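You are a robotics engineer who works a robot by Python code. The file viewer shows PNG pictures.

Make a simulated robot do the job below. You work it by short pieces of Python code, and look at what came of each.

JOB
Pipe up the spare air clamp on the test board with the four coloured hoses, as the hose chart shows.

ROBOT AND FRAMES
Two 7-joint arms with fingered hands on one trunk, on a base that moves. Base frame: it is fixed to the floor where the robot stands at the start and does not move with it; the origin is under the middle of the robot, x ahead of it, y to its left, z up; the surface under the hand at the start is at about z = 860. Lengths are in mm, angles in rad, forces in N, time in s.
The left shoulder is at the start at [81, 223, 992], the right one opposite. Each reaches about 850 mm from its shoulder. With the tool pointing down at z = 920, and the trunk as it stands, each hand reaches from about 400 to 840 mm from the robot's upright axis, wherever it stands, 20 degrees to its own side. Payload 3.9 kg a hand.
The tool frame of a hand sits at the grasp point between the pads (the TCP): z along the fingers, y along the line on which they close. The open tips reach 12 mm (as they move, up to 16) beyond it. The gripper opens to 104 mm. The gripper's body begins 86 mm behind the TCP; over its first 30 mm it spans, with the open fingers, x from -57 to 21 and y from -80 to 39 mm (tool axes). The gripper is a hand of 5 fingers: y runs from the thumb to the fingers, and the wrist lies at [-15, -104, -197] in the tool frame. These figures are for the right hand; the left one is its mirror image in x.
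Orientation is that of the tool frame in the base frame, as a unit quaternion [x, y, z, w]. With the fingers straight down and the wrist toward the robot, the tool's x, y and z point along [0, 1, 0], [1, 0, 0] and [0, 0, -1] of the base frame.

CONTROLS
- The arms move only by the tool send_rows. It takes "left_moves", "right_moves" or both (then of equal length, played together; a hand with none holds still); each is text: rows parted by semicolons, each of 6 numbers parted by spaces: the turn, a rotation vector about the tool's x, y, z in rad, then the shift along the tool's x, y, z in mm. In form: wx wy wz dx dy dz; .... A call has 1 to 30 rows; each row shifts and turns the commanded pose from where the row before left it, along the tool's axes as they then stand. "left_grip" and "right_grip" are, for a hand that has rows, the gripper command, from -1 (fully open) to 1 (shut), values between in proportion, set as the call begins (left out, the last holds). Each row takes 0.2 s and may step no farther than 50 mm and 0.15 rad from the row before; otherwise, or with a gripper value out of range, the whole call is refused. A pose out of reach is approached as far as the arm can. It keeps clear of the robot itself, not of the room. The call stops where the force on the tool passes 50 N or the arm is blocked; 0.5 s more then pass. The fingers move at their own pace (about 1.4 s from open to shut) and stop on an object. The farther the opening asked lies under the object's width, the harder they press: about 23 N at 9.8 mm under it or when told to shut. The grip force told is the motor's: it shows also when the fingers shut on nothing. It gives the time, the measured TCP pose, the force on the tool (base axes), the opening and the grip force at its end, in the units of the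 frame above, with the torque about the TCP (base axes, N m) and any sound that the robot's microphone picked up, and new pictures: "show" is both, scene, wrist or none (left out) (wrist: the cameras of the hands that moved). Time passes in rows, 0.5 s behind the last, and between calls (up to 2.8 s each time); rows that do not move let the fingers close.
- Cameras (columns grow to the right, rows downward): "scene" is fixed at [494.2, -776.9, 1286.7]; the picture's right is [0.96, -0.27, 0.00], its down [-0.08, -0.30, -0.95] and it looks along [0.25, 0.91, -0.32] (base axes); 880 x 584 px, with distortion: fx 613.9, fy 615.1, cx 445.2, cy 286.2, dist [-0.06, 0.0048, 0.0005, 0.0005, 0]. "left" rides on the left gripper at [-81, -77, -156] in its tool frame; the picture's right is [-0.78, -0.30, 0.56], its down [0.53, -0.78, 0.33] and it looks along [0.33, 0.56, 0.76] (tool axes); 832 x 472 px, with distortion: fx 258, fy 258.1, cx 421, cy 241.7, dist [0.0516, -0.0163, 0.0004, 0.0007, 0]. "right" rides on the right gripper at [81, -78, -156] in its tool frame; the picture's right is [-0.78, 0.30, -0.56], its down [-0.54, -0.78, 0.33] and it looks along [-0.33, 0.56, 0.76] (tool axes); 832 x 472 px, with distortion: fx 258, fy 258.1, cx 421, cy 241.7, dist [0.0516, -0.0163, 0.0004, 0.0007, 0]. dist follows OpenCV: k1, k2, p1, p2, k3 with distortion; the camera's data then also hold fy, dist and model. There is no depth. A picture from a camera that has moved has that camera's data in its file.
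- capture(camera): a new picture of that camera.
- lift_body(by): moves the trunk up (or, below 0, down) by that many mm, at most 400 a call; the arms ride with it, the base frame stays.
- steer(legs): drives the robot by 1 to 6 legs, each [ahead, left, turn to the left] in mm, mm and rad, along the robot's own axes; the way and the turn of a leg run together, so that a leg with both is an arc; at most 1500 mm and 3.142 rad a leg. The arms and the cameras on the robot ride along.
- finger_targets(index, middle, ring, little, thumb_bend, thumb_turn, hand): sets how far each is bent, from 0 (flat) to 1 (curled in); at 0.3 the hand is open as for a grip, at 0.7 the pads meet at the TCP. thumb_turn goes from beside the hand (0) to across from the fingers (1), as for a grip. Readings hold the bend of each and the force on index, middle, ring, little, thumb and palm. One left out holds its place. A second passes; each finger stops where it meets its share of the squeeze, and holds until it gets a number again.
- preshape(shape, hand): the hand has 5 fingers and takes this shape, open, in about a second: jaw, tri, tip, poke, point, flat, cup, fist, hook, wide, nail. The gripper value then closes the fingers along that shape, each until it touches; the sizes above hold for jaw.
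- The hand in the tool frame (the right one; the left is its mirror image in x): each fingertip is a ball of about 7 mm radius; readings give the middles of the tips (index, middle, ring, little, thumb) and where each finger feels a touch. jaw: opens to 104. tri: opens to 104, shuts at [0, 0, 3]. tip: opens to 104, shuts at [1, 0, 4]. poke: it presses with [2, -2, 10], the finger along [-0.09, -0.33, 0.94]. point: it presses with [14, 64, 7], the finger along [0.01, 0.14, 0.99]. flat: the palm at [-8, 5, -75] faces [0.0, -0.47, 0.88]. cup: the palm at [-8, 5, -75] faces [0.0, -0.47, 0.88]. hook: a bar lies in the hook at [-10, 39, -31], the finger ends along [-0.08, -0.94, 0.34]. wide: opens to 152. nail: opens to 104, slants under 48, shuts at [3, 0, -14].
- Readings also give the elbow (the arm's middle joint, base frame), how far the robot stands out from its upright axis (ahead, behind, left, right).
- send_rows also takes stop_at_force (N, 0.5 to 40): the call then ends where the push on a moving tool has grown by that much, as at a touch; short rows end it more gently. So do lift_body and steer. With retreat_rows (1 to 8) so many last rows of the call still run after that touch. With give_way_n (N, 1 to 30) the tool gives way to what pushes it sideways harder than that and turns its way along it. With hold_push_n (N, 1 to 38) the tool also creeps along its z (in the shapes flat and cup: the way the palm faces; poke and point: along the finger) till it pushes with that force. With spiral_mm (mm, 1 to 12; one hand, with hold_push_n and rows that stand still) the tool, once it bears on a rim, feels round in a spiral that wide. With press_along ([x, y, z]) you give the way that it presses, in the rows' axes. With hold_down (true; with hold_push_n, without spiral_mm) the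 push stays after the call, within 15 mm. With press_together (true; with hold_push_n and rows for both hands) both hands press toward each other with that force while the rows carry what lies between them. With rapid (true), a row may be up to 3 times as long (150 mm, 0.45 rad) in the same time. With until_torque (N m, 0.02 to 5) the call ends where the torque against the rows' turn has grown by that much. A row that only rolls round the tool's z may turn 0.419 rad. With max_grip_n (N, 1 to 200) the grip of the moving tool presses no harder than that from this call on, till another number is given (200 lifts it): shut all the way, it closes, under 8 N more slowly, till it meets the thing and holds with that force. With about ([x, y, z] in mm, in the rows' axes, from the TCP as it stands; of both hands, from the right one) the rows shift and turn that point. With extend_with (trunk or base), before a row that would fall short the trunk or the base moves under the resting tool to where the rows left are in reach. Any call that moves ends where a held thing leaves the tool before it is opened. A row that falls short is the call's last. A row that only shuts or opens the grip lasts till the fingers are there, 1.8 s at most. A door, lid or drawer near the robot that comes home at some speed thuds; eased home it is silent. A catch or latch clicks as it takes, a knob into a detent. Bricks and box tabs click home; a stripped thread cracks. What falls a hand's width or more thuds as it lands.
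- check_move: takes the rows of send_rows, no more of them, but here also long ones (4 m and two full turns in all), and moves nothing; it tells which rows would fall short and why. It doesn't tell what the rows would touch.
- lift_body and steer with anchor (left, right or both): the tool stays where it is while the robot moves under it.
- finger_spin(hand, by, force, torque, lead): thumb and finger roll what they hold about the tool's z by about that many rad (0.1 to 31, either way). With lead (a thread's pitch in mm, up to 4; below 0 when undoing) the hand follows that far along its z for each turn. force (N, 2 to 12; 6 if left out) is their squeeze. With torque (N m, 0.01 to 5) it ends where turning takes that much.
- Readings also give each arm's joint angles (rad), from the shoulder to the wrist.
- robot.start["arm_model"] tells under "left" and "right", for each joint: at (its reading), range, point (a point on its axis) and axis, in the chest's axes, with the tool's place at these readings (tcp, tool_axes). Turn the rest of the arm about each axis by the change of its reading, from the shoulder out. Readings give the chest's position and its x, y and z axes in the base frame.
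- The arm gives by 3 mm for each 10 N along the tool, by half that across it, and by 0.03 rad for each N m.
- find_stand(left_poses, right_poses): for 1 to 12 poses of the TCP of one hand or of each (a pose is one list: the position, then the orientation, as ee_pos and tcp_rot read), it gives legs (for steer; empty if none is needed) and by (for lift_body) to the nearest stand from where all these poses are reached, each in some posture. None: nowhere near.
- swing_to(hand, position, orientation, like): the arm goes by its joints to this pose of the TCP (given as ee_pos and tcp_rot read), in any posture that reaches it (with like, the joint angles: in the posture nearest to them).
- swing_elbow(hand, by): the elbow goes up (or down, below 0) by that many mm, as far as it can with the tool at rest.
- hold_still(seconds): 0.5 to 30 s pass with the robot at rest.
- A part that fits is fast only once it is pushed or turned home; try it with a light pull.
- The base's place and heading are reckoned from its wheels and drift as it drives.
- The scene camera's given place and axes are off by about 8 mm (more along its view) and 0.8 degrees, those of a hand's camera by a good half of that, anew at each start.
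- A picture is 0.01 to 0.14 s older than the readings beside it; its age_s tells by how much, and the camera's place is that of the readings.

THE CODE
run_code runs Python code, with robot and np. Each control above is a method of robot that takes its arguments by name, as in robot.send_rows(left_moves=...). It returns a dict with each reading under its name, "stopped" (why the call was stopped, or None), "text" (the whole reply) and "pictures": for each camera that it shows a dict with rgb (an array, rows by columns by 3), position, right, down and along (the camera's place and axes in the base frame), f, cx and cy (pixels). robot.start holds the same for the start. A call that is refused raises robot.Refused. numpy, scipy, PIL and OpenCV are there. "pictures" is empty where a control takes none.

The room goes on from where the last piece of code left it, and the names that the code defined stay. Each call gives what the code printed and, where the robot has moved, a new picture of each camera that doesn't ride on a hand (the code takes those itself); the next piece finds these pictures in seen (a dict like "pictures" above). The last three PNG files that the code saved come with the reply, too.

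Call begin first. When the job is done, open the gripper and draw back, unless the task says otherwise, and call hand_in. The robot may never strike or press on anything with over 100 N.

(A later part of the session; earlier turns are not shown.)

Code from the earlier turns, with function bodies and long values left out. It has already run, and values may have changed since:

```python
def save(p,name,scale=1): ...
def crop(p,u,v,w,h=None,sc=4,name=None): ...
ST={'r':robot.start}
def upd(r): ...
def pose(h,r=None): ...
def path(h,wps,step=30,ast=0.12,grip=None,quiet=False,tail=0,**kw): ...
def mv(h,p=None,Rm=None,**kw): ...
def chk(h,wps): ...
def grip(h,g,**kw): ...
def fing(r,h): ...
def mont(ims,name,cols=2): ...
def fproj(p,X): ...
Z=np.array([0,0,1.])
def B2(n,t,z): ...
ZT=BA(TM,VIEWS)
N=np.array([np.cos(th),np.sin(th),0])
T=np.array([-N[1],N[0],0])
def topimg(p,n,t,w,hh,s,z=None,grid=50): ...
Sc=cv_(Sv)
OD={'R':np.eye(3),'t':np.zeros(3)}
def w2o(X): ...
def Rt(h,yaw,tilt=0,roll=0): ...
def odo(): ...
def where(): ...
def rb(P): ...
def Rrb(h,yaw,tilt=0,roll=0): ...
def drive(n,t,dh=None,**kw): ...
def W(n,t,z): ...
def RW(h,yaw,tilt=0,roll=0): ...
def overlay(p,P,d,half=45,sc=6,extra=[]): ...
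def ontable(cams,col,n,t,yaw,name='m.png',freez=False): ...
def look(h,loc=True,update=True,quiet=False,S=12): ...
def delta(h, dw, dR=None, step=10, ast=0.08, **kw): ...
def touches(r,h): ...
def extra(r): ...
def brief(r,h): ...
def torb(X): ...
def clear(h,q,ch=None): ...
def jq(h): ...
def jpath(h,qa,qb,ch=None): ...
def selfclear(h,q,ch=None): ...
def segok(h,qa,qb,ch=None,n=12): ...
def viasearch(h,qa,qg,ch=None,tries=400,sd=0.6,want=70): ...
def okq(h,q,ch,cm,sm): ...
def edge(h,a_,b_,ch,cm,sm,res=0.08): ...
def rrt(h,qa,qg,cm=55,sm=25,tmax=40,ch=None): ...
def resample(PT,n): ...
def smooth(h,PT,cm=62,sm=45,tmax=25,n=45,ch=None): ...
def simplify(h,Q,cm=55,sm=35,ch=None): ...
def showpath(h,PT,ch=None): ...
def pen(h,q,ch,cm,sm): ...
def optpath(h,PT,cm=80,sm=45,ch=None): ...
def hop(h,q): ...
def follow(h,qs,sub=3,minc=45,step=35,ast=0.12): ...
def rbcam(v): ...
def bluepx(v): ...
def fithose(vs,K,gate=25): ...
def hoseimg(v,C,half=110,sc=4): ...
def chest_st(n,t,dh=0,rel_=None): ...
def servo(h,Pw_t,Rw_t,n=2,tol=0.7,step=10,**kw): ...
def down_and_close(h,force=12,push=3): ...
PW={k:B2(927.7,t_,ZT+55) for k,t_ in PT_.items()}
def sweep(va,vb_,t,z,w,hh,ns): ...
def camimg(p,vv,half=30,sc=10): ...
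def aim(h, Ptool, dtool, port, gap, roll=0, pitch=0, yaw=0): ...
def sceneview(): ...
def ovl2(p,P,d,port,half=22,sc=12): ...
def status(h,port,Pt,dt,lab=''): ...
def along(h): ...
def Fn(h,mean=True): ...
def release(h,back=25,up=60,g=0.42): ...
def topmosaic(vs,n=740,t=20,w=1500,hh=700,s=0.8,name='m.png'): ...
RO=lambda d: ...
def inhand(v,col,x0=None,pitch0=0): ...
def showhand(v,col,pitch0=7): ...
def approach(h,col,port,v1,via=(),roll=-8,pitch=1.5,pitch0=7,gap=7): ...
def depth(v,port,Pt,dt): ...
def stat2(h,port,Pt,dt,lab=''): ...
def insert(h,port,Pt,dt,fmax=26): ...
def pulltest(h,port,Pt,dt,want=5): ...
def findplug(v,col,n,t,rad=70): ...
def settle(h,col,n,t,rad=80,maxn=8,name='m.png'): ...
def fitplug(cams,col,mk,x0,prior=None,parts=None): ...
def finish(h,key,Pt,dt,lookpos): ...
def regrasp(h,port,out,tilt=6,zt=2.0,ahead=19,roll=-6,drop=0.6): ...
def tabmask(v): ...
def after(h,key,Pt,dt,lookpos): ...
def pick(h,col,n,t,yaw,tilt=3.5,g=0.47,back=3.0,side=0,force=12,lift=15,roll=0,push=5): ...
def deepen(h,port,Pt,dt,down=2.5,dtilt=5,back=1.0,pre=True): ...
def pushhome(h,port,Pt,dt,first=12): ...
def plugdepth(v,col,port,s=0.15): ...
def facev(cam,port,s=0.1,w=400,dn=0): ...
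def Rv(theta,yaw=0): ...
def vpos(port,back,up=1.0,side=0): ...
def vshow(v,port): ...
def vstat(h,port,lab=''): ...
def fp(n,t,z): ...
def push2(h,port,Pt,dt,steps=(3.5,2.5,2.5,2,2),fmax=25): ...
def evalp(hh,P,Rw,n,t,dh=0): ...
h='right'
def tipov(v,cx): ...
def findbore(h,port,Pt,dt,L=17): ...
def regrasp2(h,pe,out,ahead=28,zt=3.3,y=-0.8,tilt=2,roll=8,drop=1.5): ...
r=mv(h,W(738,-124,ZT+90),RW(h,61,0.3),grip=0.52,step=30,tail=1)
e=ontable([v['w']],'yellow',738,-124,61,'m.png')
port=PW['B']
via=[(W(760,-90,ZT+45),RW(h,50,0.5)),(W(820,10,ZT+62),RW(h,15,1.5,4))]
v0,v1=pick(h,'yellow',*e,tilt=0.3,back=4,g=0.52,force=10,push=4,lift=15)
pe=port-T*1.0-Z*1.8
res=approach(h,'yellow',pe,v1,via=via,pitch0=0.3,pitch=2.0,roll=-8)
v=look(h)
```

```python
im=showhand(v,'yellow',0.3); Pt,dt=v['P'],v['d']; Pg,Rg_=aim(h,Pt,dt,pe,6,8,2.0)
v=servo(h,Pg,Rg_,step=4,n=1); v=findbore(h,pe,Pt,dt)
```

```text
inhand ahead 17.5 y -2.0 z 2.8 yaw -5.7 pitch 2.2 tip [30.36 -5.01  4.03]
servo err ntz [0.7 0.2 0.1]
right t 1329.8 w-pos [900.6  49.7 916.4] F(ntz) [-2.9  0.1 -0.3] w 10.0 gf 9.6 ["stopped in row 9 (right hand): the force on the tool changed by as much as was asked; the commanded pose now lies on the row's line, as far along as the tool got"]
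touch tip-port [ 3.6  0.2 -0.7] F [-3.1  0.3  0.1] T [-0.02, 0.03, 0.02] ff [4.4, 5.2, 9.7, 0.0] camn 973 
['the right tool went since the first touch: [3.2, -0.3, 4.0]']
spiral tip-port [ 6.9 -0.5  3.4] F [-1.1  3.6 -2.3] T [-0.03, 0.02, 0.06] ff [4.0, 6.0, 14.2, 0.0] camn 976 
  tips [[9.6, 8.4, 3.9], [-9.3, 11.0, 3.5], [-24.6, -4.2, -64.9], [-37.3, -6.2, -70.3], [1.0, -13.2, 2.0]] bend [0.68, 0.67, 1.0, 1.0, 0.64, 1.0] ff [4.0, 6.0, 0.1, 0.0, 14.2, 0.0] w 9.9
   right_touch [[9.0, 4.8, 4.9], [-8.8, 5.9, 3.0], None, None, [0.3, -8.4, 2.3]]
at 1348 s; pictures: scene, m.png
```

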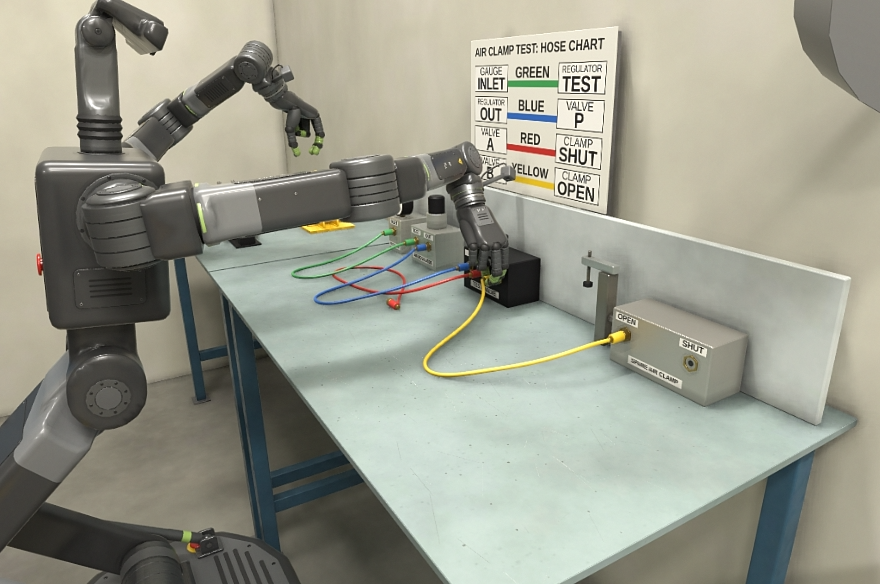

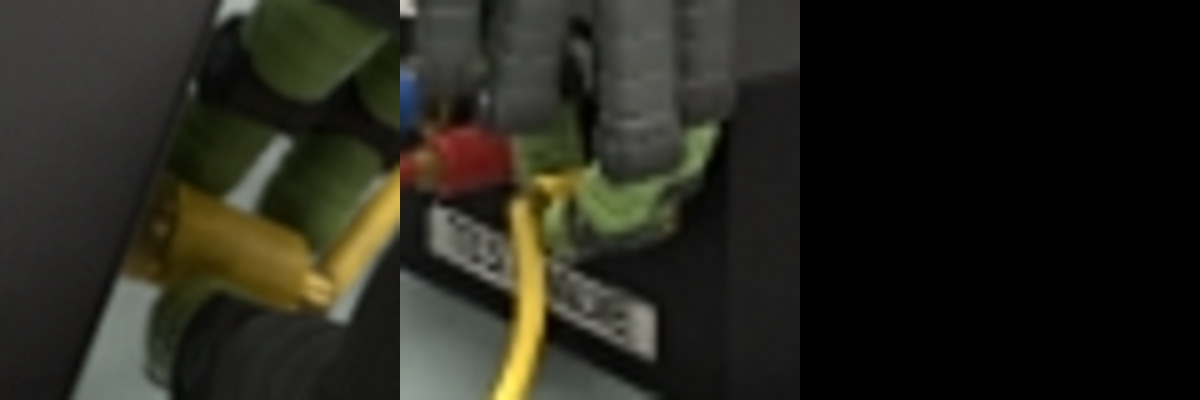

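```python
r=delta(h,-Z*2.5+T*1.2+N*1,step=1,tail=1,quiet=True); v=stat2(h,pe,Pt,dt,'centre')
for i in range(2):
    f=Fn(h)
    if np.abs(f[1:]).max()<1.0: break
    lat=np.clip(f[1:]*0.5,-1.2,1.2); r=delta(h,T*lat[0]+Z*lat[1]+N*0.7,step=1,tail=1,quiet=True); v=stat2(h,pe,Pt,dt,'centre')
snap,v=push2(h,pe,Pt,dt,steps=(4,2.5,2.5,2))
mont([crop(v,407,280,80,80,5),crop(sceneview(),*fproj(Sc,port-N*15),50,50,8)],'m.png',3)
```

```text
centre tip-port [ 7.5 -0.7  2.3] F [-2.8  2.7  0.8] T [-0.02, -0.01, 0.08] ff [5.1, 6.9, 14.1, 0.1] camn 977 
centre tip-port [ 7.5 -0.4  2.3] F [-2.1  1.1  0.5] T [-0.01, -0.01, 0.04] ff [5.8, 7.2, 13.7, 0.1] camn 977 
centre tip-port [ 7.8 -0.2  2.7] F [-4.7  0.4  0.2] T [-0.03, 0.01, 0.05] ff [6.4, 7.2, 13.6, 0.0] camn 977 
push tip-port [ 9.7 -0.6  2.8] F [-11.6  -0.9   0.5] T [-0.04, 0.06, -0.01] ff [10.9, 12.7, 22.5, 0.0] camn 980 
      [[7.7, 5.2, 5.0], [-7.1, 7.6, 4.3], None, None, [-0.7, -7.6, 3.4]]
push tip-port [10.8 -0.1  3.2] F [-13.5   0.1   0.6] T [-0.02, 0.02, 0.0] ff [12.0, 11.9, 22.9, 0.0] camn 981 
      [[7.5, 5.3, 4.4], [-9.4, 6.5, 4.2], None, None, [-1.7, -8.7, 3.0]]
['heard: snap']
push tip-port [14.5  0.2  3. ] F [-12.    0.7   0.4] T [0.04, 0.02, 0.04] ff [11.4, 11.4, 22.8, 0.0] camn 985 
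      [[8.1, 4.5, 4.5], [-9.3, 7.0, 4.3], None, None, [-1.4, -9.6, 3.1]]
SNAP
at 1355 s; pictures: scene, m.png
```

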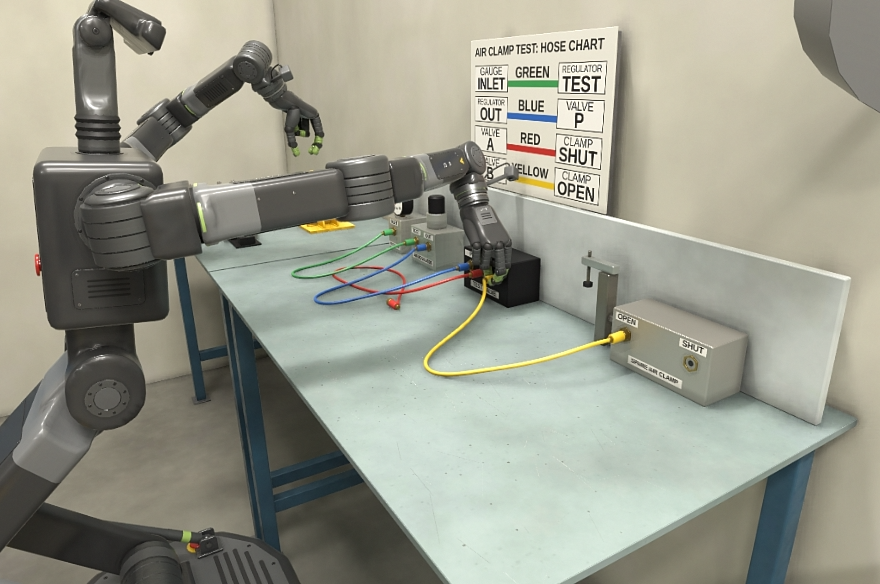

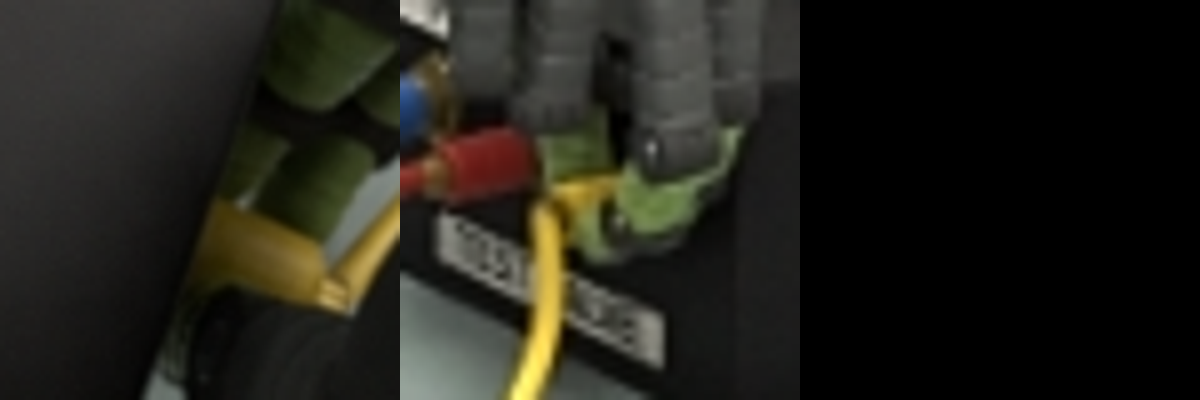

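```python
def pull2(h,pe,Pt,dt):
    for i in range(6):
        f=Fn(h)[0]
        if f>4.5: break
        delta(h,-N*float(np.clip((6.5-f)*0.35,1.2,5)),step=1.0,quiet=True,stop_at_force=28); v=stat2(h,pe,Pt,dt,'pull')
def release2(h,g=0.48):
    delta(h,N*1.0,quiet=True); r=grip(h,g); brief(r,h)
    p,Rm=pose(h); r=path(h,[(p+OD['R'].T@(-N*5+Z*22),None),(p+OD['R'].T@(-N*45+Z*60),None)],step=7,stop_at_force=8)
pull2(h,pe,Pt,dt); release2(h)
r=mv(h,W(840,40,990),RW(h,25,8),step=20,tail=1); v=look(h); s_=sceneview()
a=[plugdepth(v,'yellow',port),overlay(s_,port,N,24,8)]
r=mv(h,W(735,95,985),RW(h,85,0),step=25,tail=1); print(extra(r),jq(h)); v2=look(h); save(v2,'l.png'); a.append(topimg(v2['w'],750,150,560,480,0.3,grid=20)); mont(a,'m.png',3)
```

```text
pull tip-port [12.4  0.9  3.4] F [-2.5  1.7 -0.5] T [-0.02, -0.01, 0.1] ff [8.1, 11.6, 22.0, 0.0] camn 981 
pull tip-port [11.1  1.2  3.3] F [ 2.2  2.6 -0.3] T [-0.01, 0.0, 0.11] ff [7.9, 11.2, 21.6, 0.1] camn 980 
pull tip-port [10.   0.9  3.2] F [2.1 2.6 0.1] T [0.01, -0.04, 0.15] ff [7.6, 11.9, 22.2, 0.0] camn 979 
pull tip-port [ 7.5 -0.2  3.7] F [ 0.8 -0.3  0.5] T [-0.03, -0.01, -0.02] ff [9.6, 11.3, 17.1, 0.1] camn 976 
pull tip-port [7.7 1.  4.3] F [ 6.8 -1.1  2.7] T [-0.03, -0.09, 0.07] ff [13.6, 11.1, 22.6, 0.0] camn 976 
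right t 1365.8 w-pos [904.6  47.4 922.3] F(ntz) [-0.5 -0.   0. ] w 28.1 gf 0.0 
right t 1369.7 w-pos [854.5  46.  979.1] F(ntz) [-0.9 -0.2 -0.6] w 28.1 gf 0.0 
right t 1371.9 w-pos [840.8  39.8 988.8] F(ntz) [ 0.1 -1.   0.3] w 28.1 gf 0.1 
locate n 35 shift [ 1.42 -0.62] yaw deg 0.06 noise [ 0.01 -0.    0.03  0.    0.42  0.  ] res px 0.11
right t 1375.4 w-pos [733.4  92.9 985.3] F(ntz) [-0.2 -0.1 -0.2] w 28.1 gf 0.1 
[] [ 2.16  0.76 -1.9   2.11  1.23 -1.32  1.5 ]
locate n 36 shift [0.46 1.4 ] yaw deg -0.04 noise [ 0.    0.01  0.87 -0.12  0.17 -0.  ] res px 0.13
at 1376 s; pictures: scene, l.png, m.png
```

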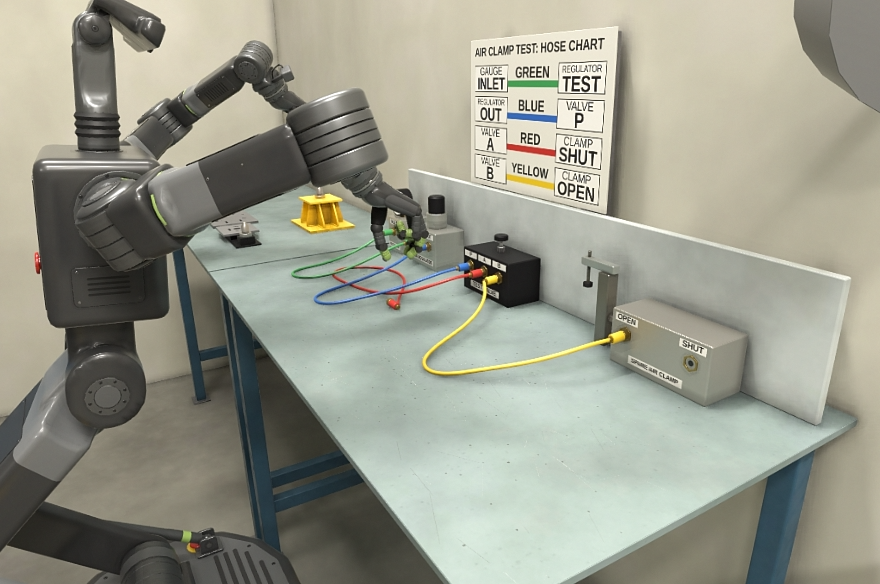

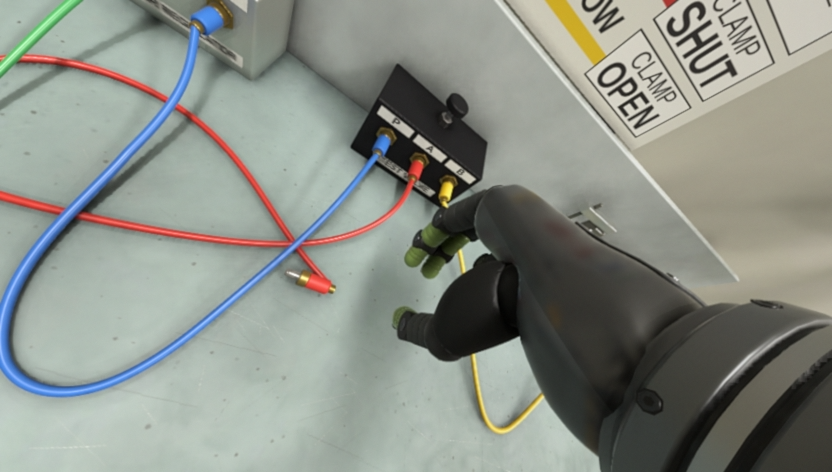

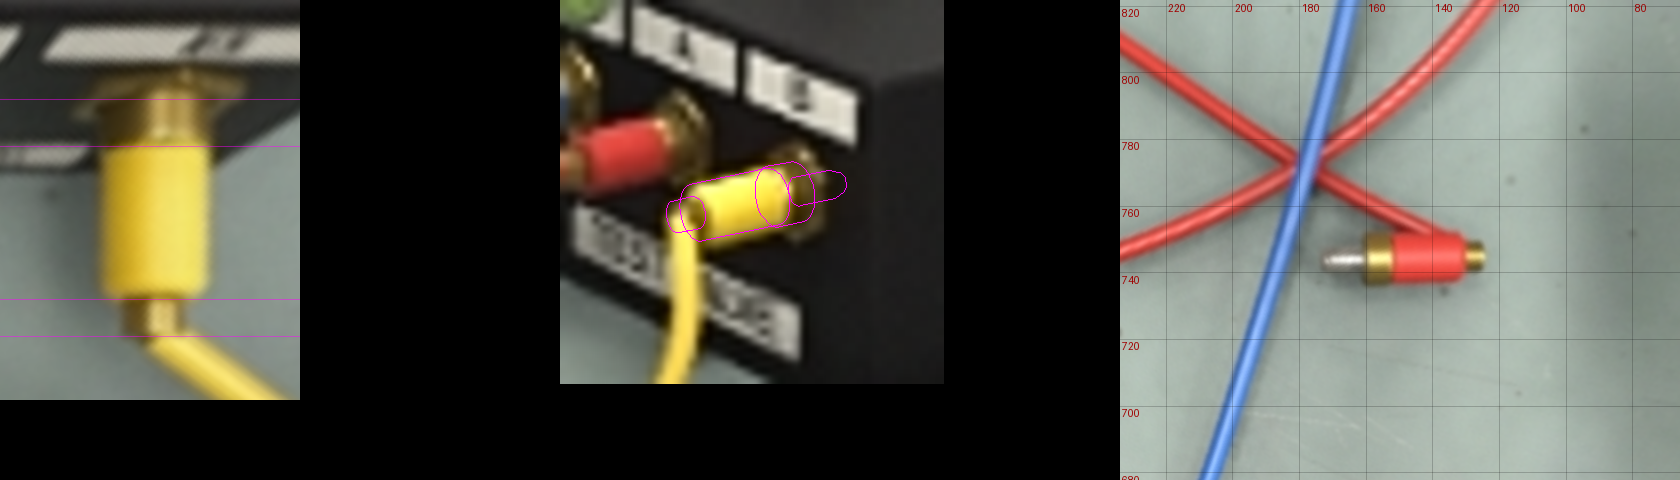

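```python
r=upd(robot.preshape(shape='poke',hand=h)); r=upd(robot.hold_still(seconds=0.8)); fing(r,h)
tip=np.array(r[h+'_fingertips'][0]); Rw=Rv(18,-5)
c=chk(h,[(w2o(fp(755,165,40)),OD['R'].T@Rw),(w2o(fp(755,165,9)),None),(w2o(fp(700,130,9)),None),(w2o(fp(730,70,9)),None)])
r=mv(h,w2o(fp(755,165,45)),OD['R'].T@Rw,step=20,tail=1); print(extra(r),jq(h))
v=servo(h,fp(755,165,28),Rw); save(v,'l.png')
topimg(v['w'],750,150,600,480,0.25,grid=20).save('t.png'); print(findplug(v,'red',744,146,40))
```

```text
tips [[1.4, -0.4, 3.0], [-9.2, -3.8, -46.7], [-25.8, -7.3, -55.2], [-37.0, -7.8, -61.8], [5.7, -2.5, -41.9]] bend [0.71, 0.93, 0.95, 0.96, 1.0, 1.0] ff [0.1, 0.1, 0.1, 0.0, 0.0, 0.0] w 0.0
every row is in reach
right fingertips at the last pose, as now bent (base frame): [[681.0, 280.0, 872.0], [664.0, 265.0, 918.0], [662.0, 249.0, 925.0], [662.0, 236.0, 931.0], [664.0, 281.0, 913.0]]
right t 1379.8 w-pos [756.3 163.9 910.8] F(ntz) [-0.2 -0.2  0.3] w 0.0 gf 0.1 
[] [ 1.92  0.48 -2.01  2.15  0.64 -1.46  1.97]
servo err ntz [-0.5  0.2 -0.2]
(np.float64(770.9904962251074), np.float64(178.56592566787262), np.float64(-107.63988547920405))
at 1381 s; pictures: scene, l.png, t.png
```

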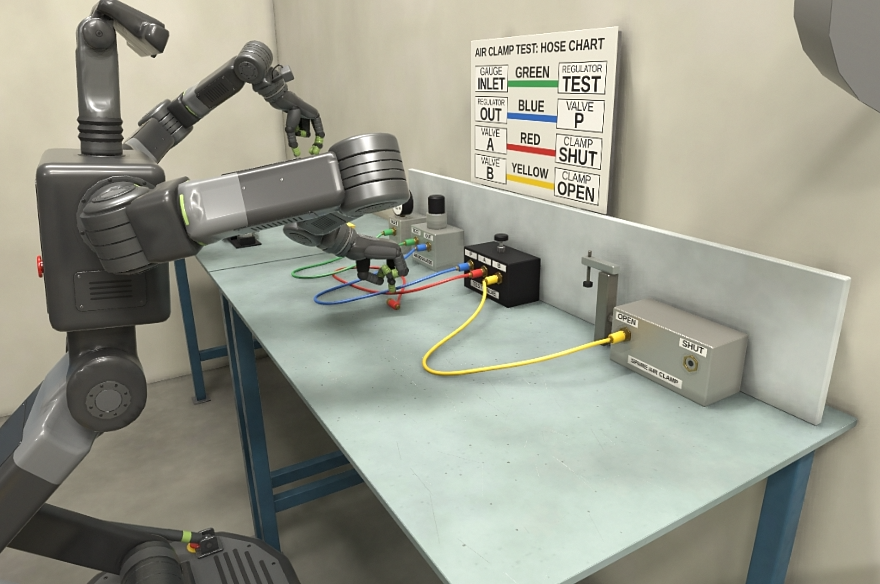

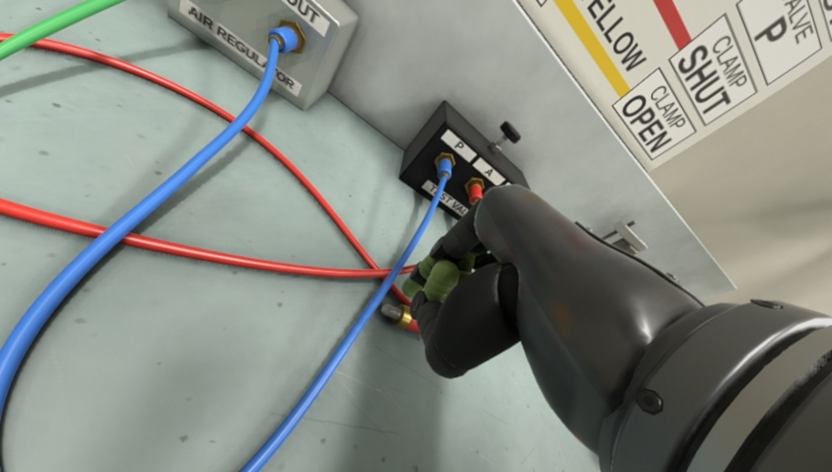

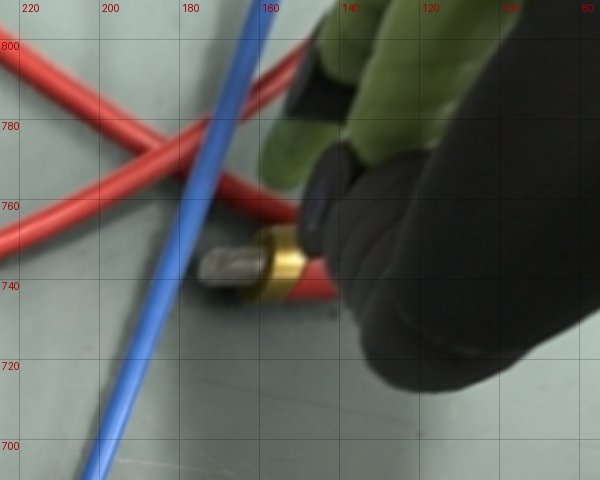

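```python
tip=np.array(ST['r'][h+'_fingertips'][0])
r=mv(h,w2o(fp(755,167,9.5)),step=3,stop_at_force=3); print(extra(r))
wp=[(742,163),(726,151),(713,133),(707,112),(712,92),(724,76)]
r=path(h,[(w2o(fp(n_,t_,9.5)),None) for n_,t_ in wp],step=4,stop_at_force=5); print(extra(r))
r=delta(h,Z*50-N*10-T*10,step=8,tail=1); v=look(h,quiet=True); save(v,'l.png')
topimg(v['w'],730,110,700,560,0.3,grid=20).save('t.png')
for (n_,t_,dh) in [(258,-100,0),(258,-200,0),(258,-280,0)]:
    print(n_,t_,dh)
    print('   pick',evalp('left',B2(730,95,ZT+8),Rt('left',-85,0.3),n_,t_,dh))
    for y_ in (-50,-10): print('   lay',y_,evalp('left',B2(760,-350,ZT+8),Rt('left',y_,0.3),n_,t_,dh))
```

```text
right t 1383.3 w-pos [754.2 166.2 875. ] F(ntz) [-0.  -0.4  0.4] w 0.0 gf 0.1 
[]
right t 1390.6 w-pos [723.8  72.3 875.7] F(ntz) [-0.4  0.4  0.6] w 0.0 gf 0.0 
[]
right t 1392.6 w-pos [713.4  63.6 925.8] F(ntz) [ 0.7 -0.7 -0.4] w 0.0 gf 0.1 
258 -100 0
   pick [1.5, 0.9, -1.5, 2.2, 0.8, -1.4, 1.3] m0.35 e0.000 c(194, 5, 4)
   lay -50 [1.6, -0.4, -1.6, 0.8, 0.9, -1.8, 2.0] m0.00 e0.467 c(157, 5, 4)
   lay -10 [1.6, -0.4, -1.6, 0.1, 1.1, -2.0, 2.3] m0.00 e1.218 c(16, 5, 6)
258 -200 0
   pick [1.3, 1.2, -1.3, 2.1, 0.9, -1.2, 1.1] m0.38 e0.000 c(194, 5, 4)
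   lay -50 [1.7, -0.4, -1.7, 1.0, 1.1, -1.7, 2.1] m0.03 e0.000 c(153, 7, 1)
   lay -10 [1.6, -0.4, -1.7, 0.6, 1.2, -2.0, 2.5] m0.00 e0.365 c(93, 5, 6)
258 -280 0
   pick [1.2, 1.4, -1.2, 2.0, 1.0, -1.1, 0.8] m0.48 e0.000 c(194, 5, 4)
   lay -50 [1.8, -0.1, -1.8, 1.4, 1.2, -1.7, 2.2] m0.28 e0.000 c(153, 7, 1)
   lay -10 [1.8, -0.3, -1.9, 0.9, 1.5, -1.9, 2.6] m0.07 e0.000 c(123, 7, 1)
at 1393 s; pictures: scene, l.png, t.png
```

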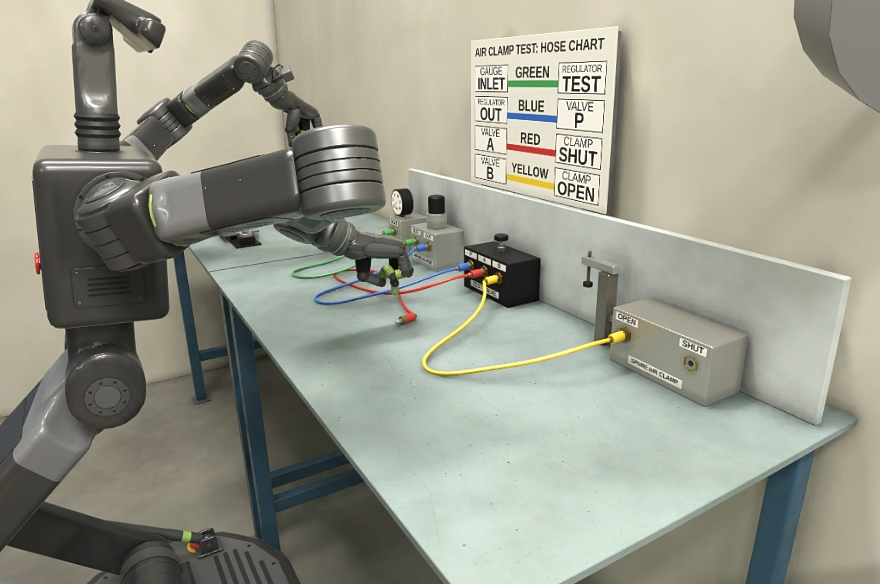

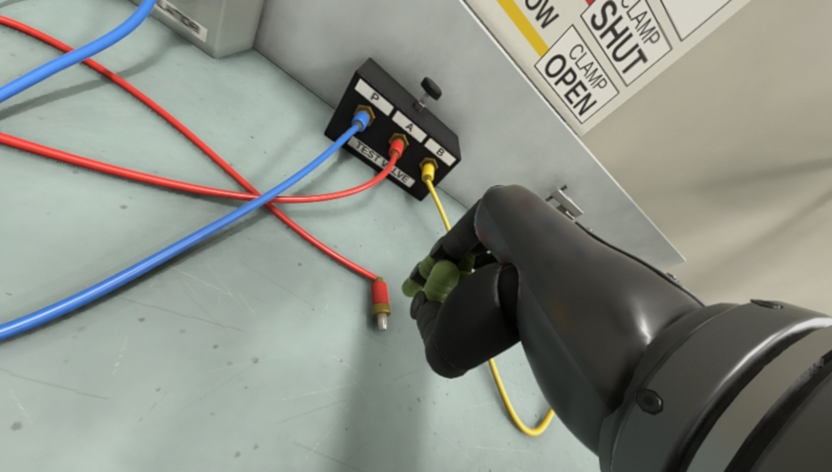

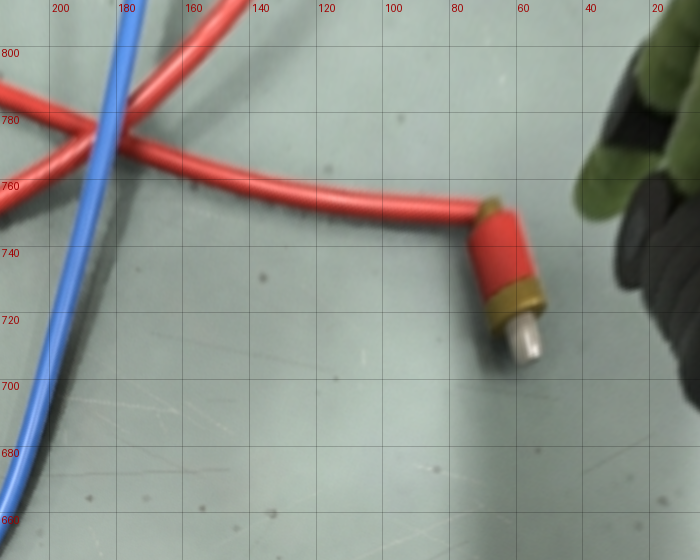

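```python
r=mv(h,w2o(fp(712,80,30)),step=10); r=mv(h,w2o(fp(712,80,9.5)),step=3,stop_at_force=3); print(extra(r))
wp=[(712,62),(718,44),(732,29),(750,22)]
r=path(h,[(w2o(fp(n_,t_,9.5)),None) for n_,t_ in wp],step=4,stop_at_force=5); print(extra(r))
r=delta(h,Z*50-N*15-T*15,step=8,tail=1); v=look(h,quiet=True); save(v,'l.png')
topmosaic([v,sceneview()|{'h':'scene','w':sceneview()}] if False else [v],n=760,t=50,w=800,hh=640,s=0.4,name='t.png')
```

```text
right t 1394.1 w-pos [711.9  78.8 896.3] F(ntz) [0.1 0.4 0. ] w 0.0 gf 0.0 
right t 1396.2 w-pos [711.7  77.6 873.5] F(ntz) [-0.1  0.9 -0.5] w 0.0 gf 0.0 
[]
right t 1400.8 w-pos [747.1  20.8 876.4] F(ntz) [0. 0. 0.] w 0.0 gf 0.1 
[]
right t 1402.6 w-pos [732.    6.2 926.3] F(ntz) [ 0.3 -0.1  0.2] w 0.0 gf 0.1
at 1403 s; pictures: scene, l.png, t.png
```

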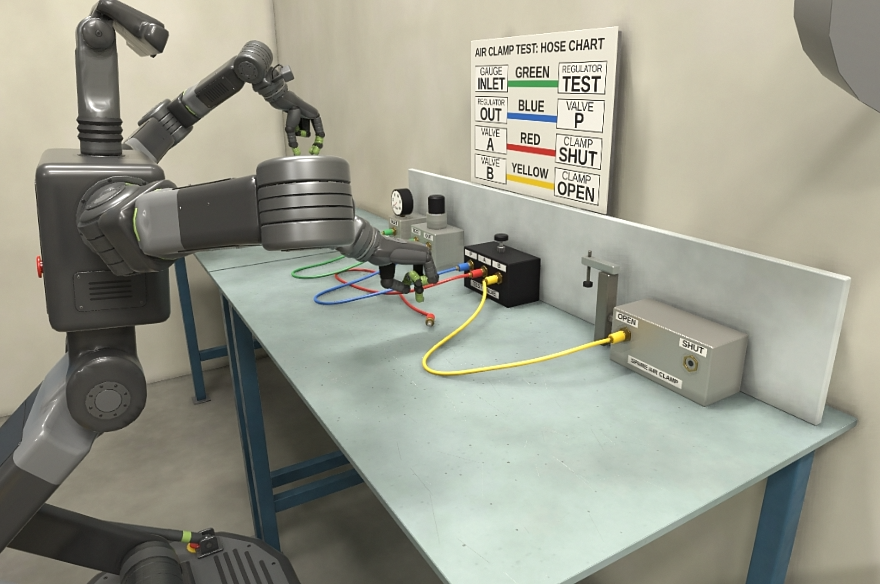

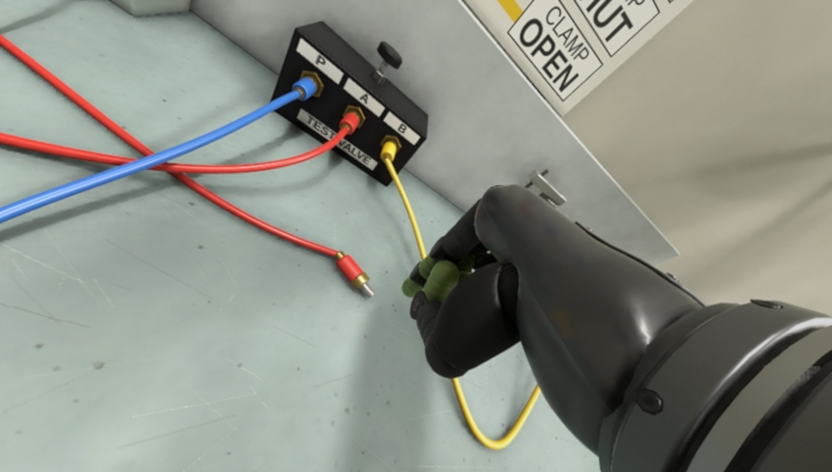

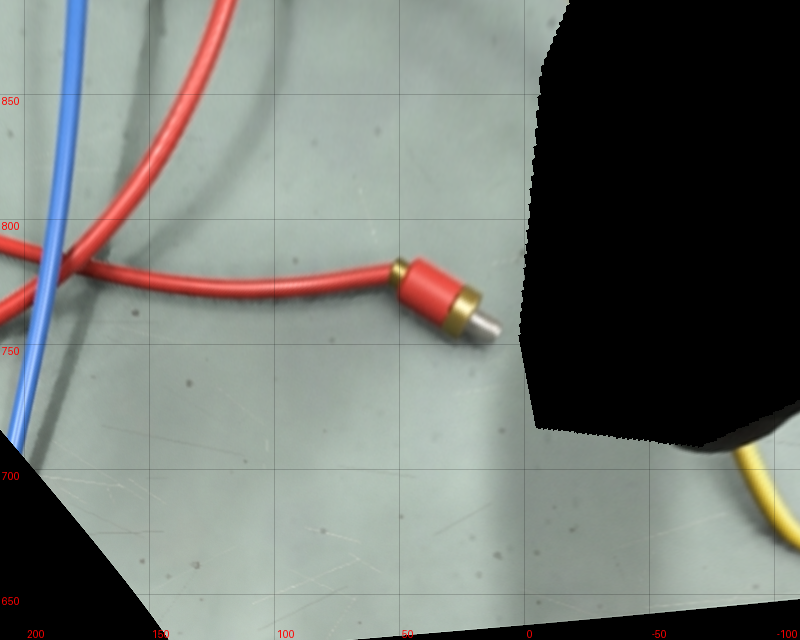

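```python
for (n_,t_,dh) in [(258,-240,0),(258,-300,0),(250,-320,-12)]:
    print(n_,t_,dh)
    print('   pick',evalp('left',B2(768,34,ZT+8),Rt('left',-122,0.3),n_,t_,dh))
    print('   pull',evalp('left',B2(720,-450,ZT+80),Rt('left',-90,0.3),n_,t_,dh))
    for tt,y_ in ((-350,-30),(-300,-10),(-350,-10)): print('   lay',tt,y_,evalp('left',B2(740,tt,ZT+8),Rt('left',y_,0.3),n_,t_,dh))
    print('   SHUT',evalp('left',B2(908,-398,ZT+54),Rt('left',0,2,-8),n_,t_,dh))
for t_ in (0,76):
    for y_ in (-45,-30,-15): print('right',t_,y_,evalp('right',B2(740,-350,ZT+8),Rt('right',y_,0.3),258,t_,0))
```

```text
258 -240 0
   pick [1.3, 1.1, -1.2, 1.8, 1.4, -1.0, 0.1] m0.66 e0.000 c(153, 5, 4)
   pull [1.9, -0.3, -1.7, 1.3, 1.1, -1.5, 1.6] m0.10 e0.000 c(110, 7, 1)
   lay -350 -30 [1.8, -0.4, -1.9, 1.1, 1.4, -1.8, 2.4] m0.05 e0.000 c(137, 7, 1)
   lay -300 -10 [1.8, -0.3, -2.0, 1.1, 1.6, -1.9, 2.7] m0.11 e0.000 c(150, 7, 1)
   lay -350 -10 [1.7, -0.4, -1.8, 0.8, 1.5, -1.9, 2.6] m0.00 e0.104 c(132, 7, 1)
   SHUT [1.8, -0.4, -1.7, 0.0, 1.3, -1.9, 2.2] m0.00 e0.734 c(61, 6, 6)
258 -300 0
   pick [1.3, 1.2, -1.2, 1.8, 1.5, -0.9, -0.1] m0.76 e0.000 c(153, 5, 4)
   pull [1.9, -0.1, -1.7, 1.5, 1.2, -1.5, 1.7] m0.29 e0.000 c(110, 7, 1)
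   lay -350 -30 [1.9, -0.2, -1.9, 1.3, 1.5, -1.8, 2.5] m0.23 e0.000 c(137, 7, 1)
   lay -300 -10 [1.9, -0.1, -2.0, 1.3, 1.7, -1.8, 2.7] m0.23 e0.000 c(150, 7, 1)
   lay -350 -10 [1.8, -0.3, -2.0, 1.1, 1.6, -1.8, 2.7] m0.14 e0.000 c(123, 7, 1)
   SHUT [1.7, -0.4, -1.7, 0.0, 1.3, -1.8, 2.1] m0.00 e0.521 c(55, 5, 6)
250 -320 -12
   pick [1.2, 1.6, -1.3, 1.8, 1.7, -0.8, -0.2] m0.68 e0.000 c(153, 5, 4)
   pull [1.9, 0.2, -1.8, 1.8, 1.2, -1.5, 1.8] m0.48 e0.000 c(110, 7, 1)
   lay -350 -30 [1.9, 0.1, -2.0, 1.6, 1.5, -1.7, 2.6] m0.28 e0.000 c(137, 7, 1)
   lay -300 -10 [2.0, 0.2, -2.1, 1.6, 1.7, -1.7, 2.9] m0.15 e0.000 c(150, 7, 1)
   lay -350 -10 [2.0, 0.0, -2.1, 1.4, 1.8, -1.7, 2.8] m0.17 e0.000 c(123, 7, 1)
   SHUT [1.7, -0.4, -1.6, 0.0, 1.2, -1.8, 2.1] m0.00 e0.096 c(45, 5, 6)
right 0 -45 [1.9, 0.7, -2.1, 1.4, 1.7, -1.9, 3.0] m0.02 e0.000 c(110, 5, 6)
right 0 -30 [1.9, 0.7, -2.1, 1.5, 1.6, -1.9, 2.8] m0.14 e0.000 c(113, 5, 6)
right 0 -15 [1.9, 0.8, -2.0, 1.7, 1.4, -1.9, 2.6] m0.15 e0.000 c(124, 5, 6)
right 76 -45 [1.9, 0.8, -2.0, 1.3, 1.6, -1.9, 2.8] m0.10 e0.000 c(110, 5, 6)
right 76 -30 [1.9, 0.9, -2.0, 1.5, 1.4, -1.9, 2.6] m0.12 e0.000 c(113, 5, 6)
right 76 -15 [1.8, 1.0, -1.9, 1.6, 1.2, -1.9, 2.4] m0.14 e0.000 c(124, 5, 6)
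at 1403 s; pictures: none, as the robot has not moved
```

```python
r=delta('right',Z*90,step=25,quiet=True); r=upd(robot.preshape(shape='tri',hand='right'))
r=mv('right',rb((430,-150,1290)),Rrb('right',85,15),step=30,tail=1); print(extra(r),jq('right'),torb(r['right_elbow']))
drive(255,-285)
h='left'
r=mv(h,W(765,34,ZT+110),RW(h,-120,0.3),grip=0.52,step=30,tail=1); print(extra(r),jq(h)); v=look(h,S=20); print(where(),clear('right',jq('right')))
r=mv(h,W(768,34,ZT+70),RW(h,-122,0.3),step=20,tail=1); v,e=settle(h,'red',768,34,40); save(v,'l.png')
```

```text
right t 1408.0 w-pos [ 694.5   94.8 1288.8] F(ntz) [ 0.9 -0.1 -0.1] w 96.7 gf 0.2 
[] [ 2.65  0.72 -1.66  1.6   1.9  -1.56  1.11] [ 182.03 -426.02 1315.8 ]
drive None now (array([ 254.1 , -291.69]), np.float64(0.6563100097421019)) t 1411.6
left t 1414.1 w-pos [763.8  31.3 971. ] F(ntz) [-1.  -0.5  0. ] w 25.6 gf 0.0 
[] [ 1.78  1.23 -1.51  1.78  1.63 -1.07  0.02]
locate n 94 shift [-1.64  2.57] yaw deg -0.15 noise [-0.01  0.01  0.52 -0.2  -0.12 -0.01] res px 0.08
(array([ 252.41, -287.83]), np.float64(0.5076460407044672)) (26, 7, 4)
left t 1416.7 w-pos [769.   35.6 934.8] F(ntz) [ 0.5  0.7 -0.3] w 25.5 gf 0.1 
settled after 1 [ 767.5   38.4 -122.9]
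red centre n,t [766.41  36.5 ] yaw -121.4
at 1421 s; pictures: scene, m.png, l.png
```

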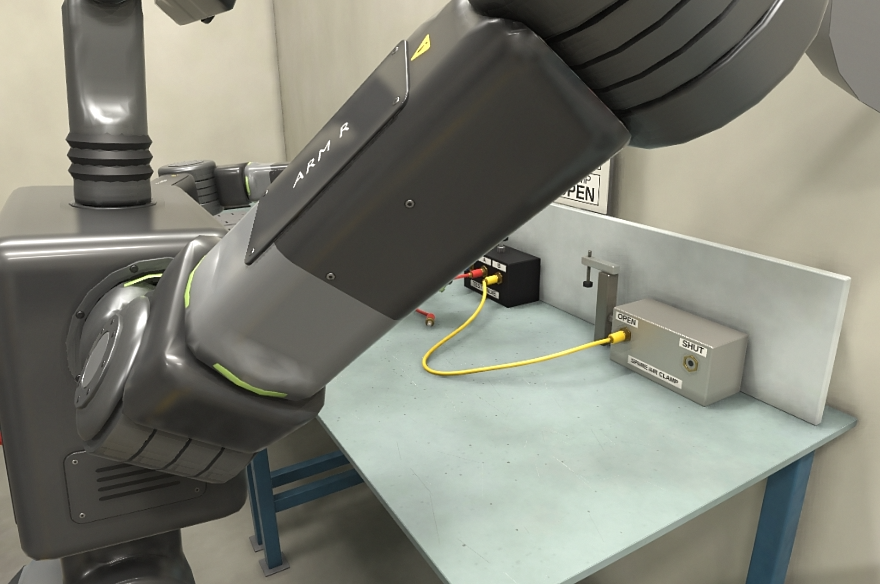

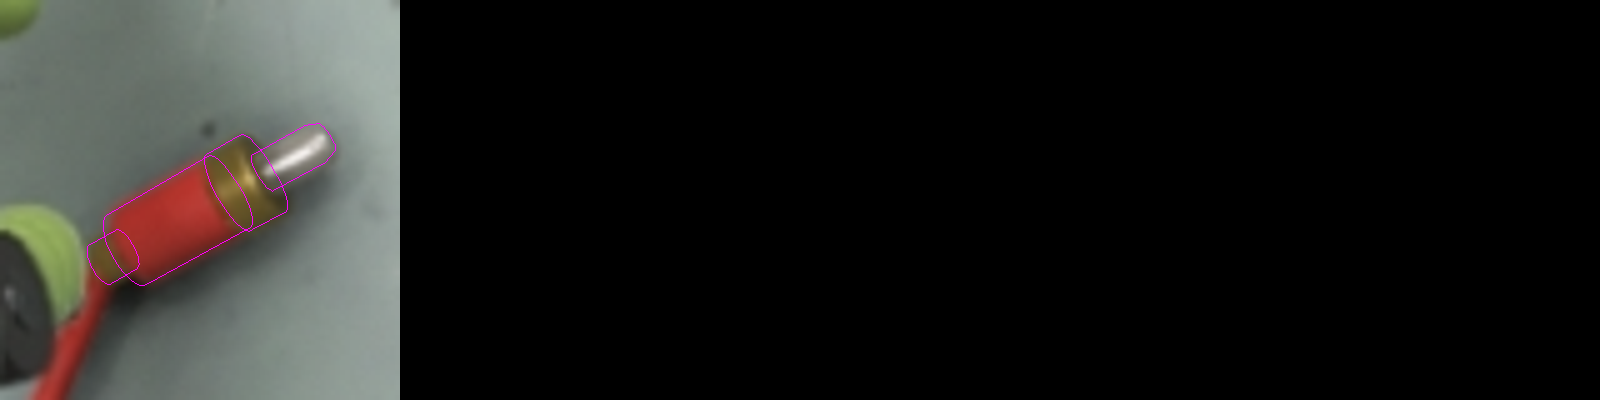

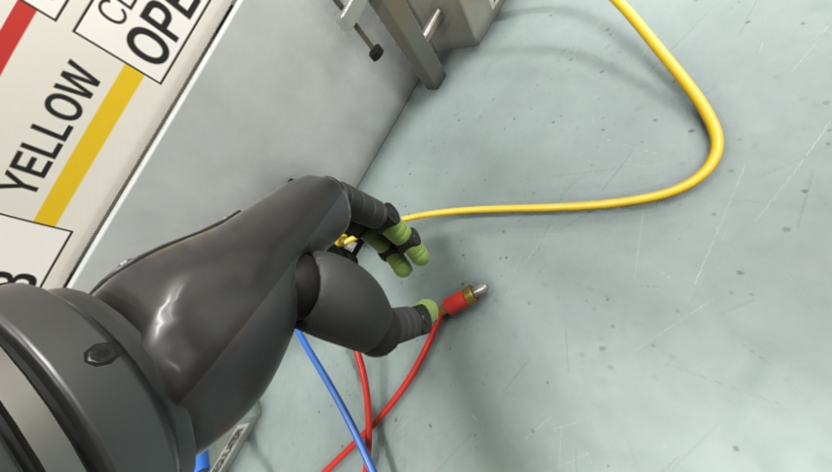

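```python
v0,v1=pick(h,'red',*e,tilt=0.3,back=4,g=0.52,force=11,push=4,lift=15)
a=[showhand(v1,'red',0.3)]
tc=ST['r'].get(h+'_touch')
if tc and tc[0] and tc[1] and tc[4]:
    r=path(h,[(W(755,15,ZT+55),RW(h,-115,0.3)),(W(730,-110,ZT+60),RW(h,-100,0.3))],step=12,tail=1); touches(r,h)
vr=look('right',update=False,quiet=True); save(vr,'l.png'); v=look(h,quiet=True); a.append(showhand(v,'red',0.3)); mont(a,'m.png',3)
```

```text
left t 1423.8 w-pos [768.4  39.  908.5] F(ntz) [-0.7  0.2 -0.1] w 25.5 gf 0.0 
servo err ntz [-0.2  0.3  0.4]
left t 1430.8 w-pos [769.5  38.  871.9] F(ntz) [0.5 0.5 2.2] w 24.7 gf 0.1 ["stopped in row 11 (left hand): the force on the tool changed by as much as was asked; the commanded pose now lies on the row's line, as far along as the tool got"]
  down ff [2.4, 0.8, 0.1, 0.0, 0.1, 0.1] [767.67  39.32 871.5 ]
  tips [[-9.7, 12.8, 3.2], [8.8, 12.4, 3.4], [25.3, -5.1, -65.3], [37.4, -4.7, -70.7], [-0.6, -12.3, 0.7]] bend [0.66, 0.66, 1.0, 1.0, 0.64, 1.0] ff [7.1, 4.3, 0.1, 0.0, 8.5, 0.0] w 16.5
   left_touch [[-8.0, 9.3, 5.1], [9.6, 8.2, 2.8], None, None, [-1.1, -5.9, 1.5]]
left t 1436.2 w-pos [769.   39.1 883.4] F(ntz) [-0.8  0.  -0.6] w 16.4 gf 11.1 
  tips [[-9.7, 12.8, 3.2], [8.5, 14.0, 3.0], [25.3, -5.1, -65.3], [37.4, -4.7, -70.7], [-0.6, -12.3, 0.7]] bend [0.66, 0.66, 1.0, 1.0, 0.64, 1.0] ff [4.4, 3.9, 0.0, 0.0, 8.1, 0.1] w 16.4
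   left_touch [[-10.1, 7.8, 2.8], [8.7, 8.2, 2.5], None, None, [-1.0, -5.9, 1.9]]
  inhand ahead 18.8 y 1.5 z 2.2 yaw -4.2 pitch 0.7 tip [-31.69  -0.83   2.56]
left t 1441.5 w-pos [ 728.8 -109.6  922.3] F(ntz) [-1.4 -0.4 -0.1] w 16.0 gf 10.8 
   left_touch [[-10.3, 9.1, 3.0], [7.8, 8.9, 2.8], None, None, [-2.3, -5.8, 1.6]]
  inhand ahead 19.3 y 0.9 z 3.0 yaw 0.2 pitch -0.9 tip [-32.26   0.99   2.54]
at 1444 s; pictures: scene, l.png, m.png
```

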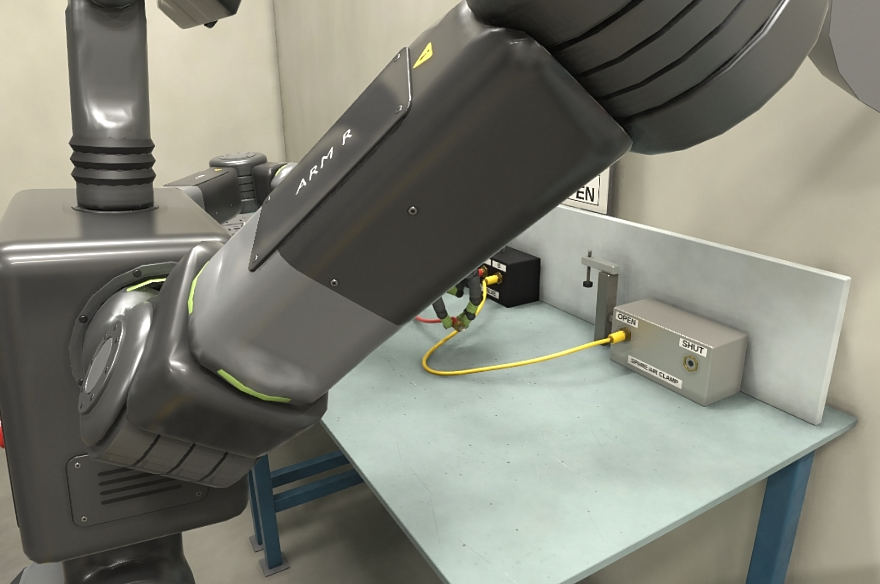

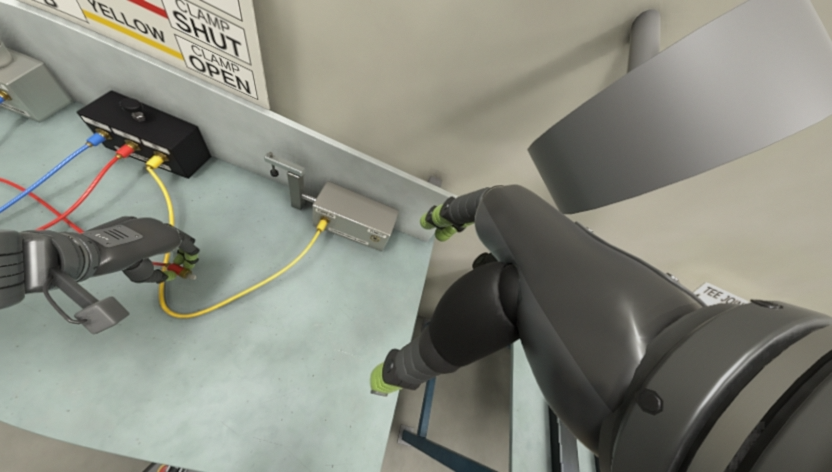

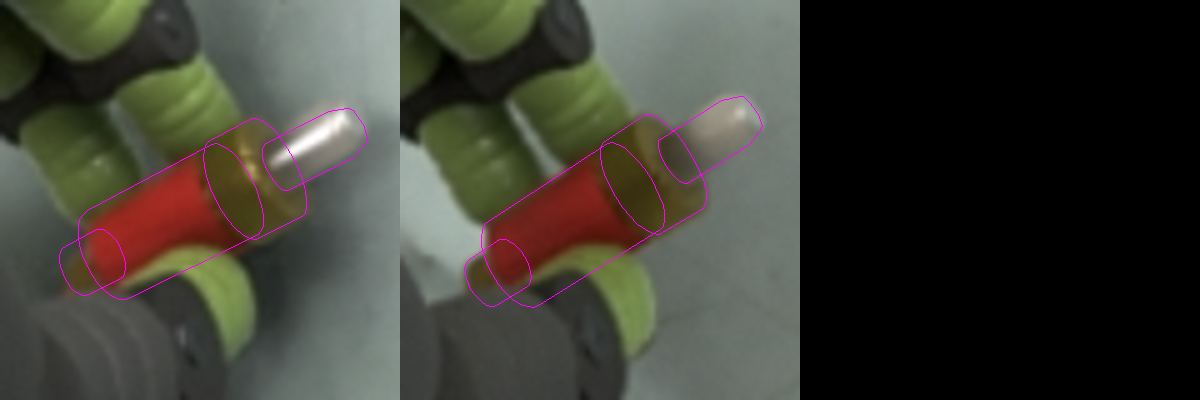

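```python
r=mv('right',rb((430,-130,1290)),Rrb('right',125,15),step=30,ast=0.14); print(extra(r))
r=path(h,[(W(715,-230,ZT+65),RW(h,-95,0.3))],step=12,tail=2); touches(r,h); print(Fn(h))
vr=look('right',update=False,quiet=True); save(vr,'l.png')
```

```text
right t 1447.5 w-pos [ 682.8 -413.9 1290. ] F(ntz) [0.7 0.7 0. ] w 96.7 gf 0.1 
[]
left t 1451.3 w-pos [ 716.  -230.6  928.4] F(ntz) [-0.7  0.  -0.8] w 14.9 gf 10.8 
   left_touch [[-9.5, 8.8, 3.8], [9.6, 8.7, 2.3], None, None, [-0.5, -6.2, 2.7]]
[-0.16  0.4  -0.27]
at 1453 s; pictures: scene, l.png
```

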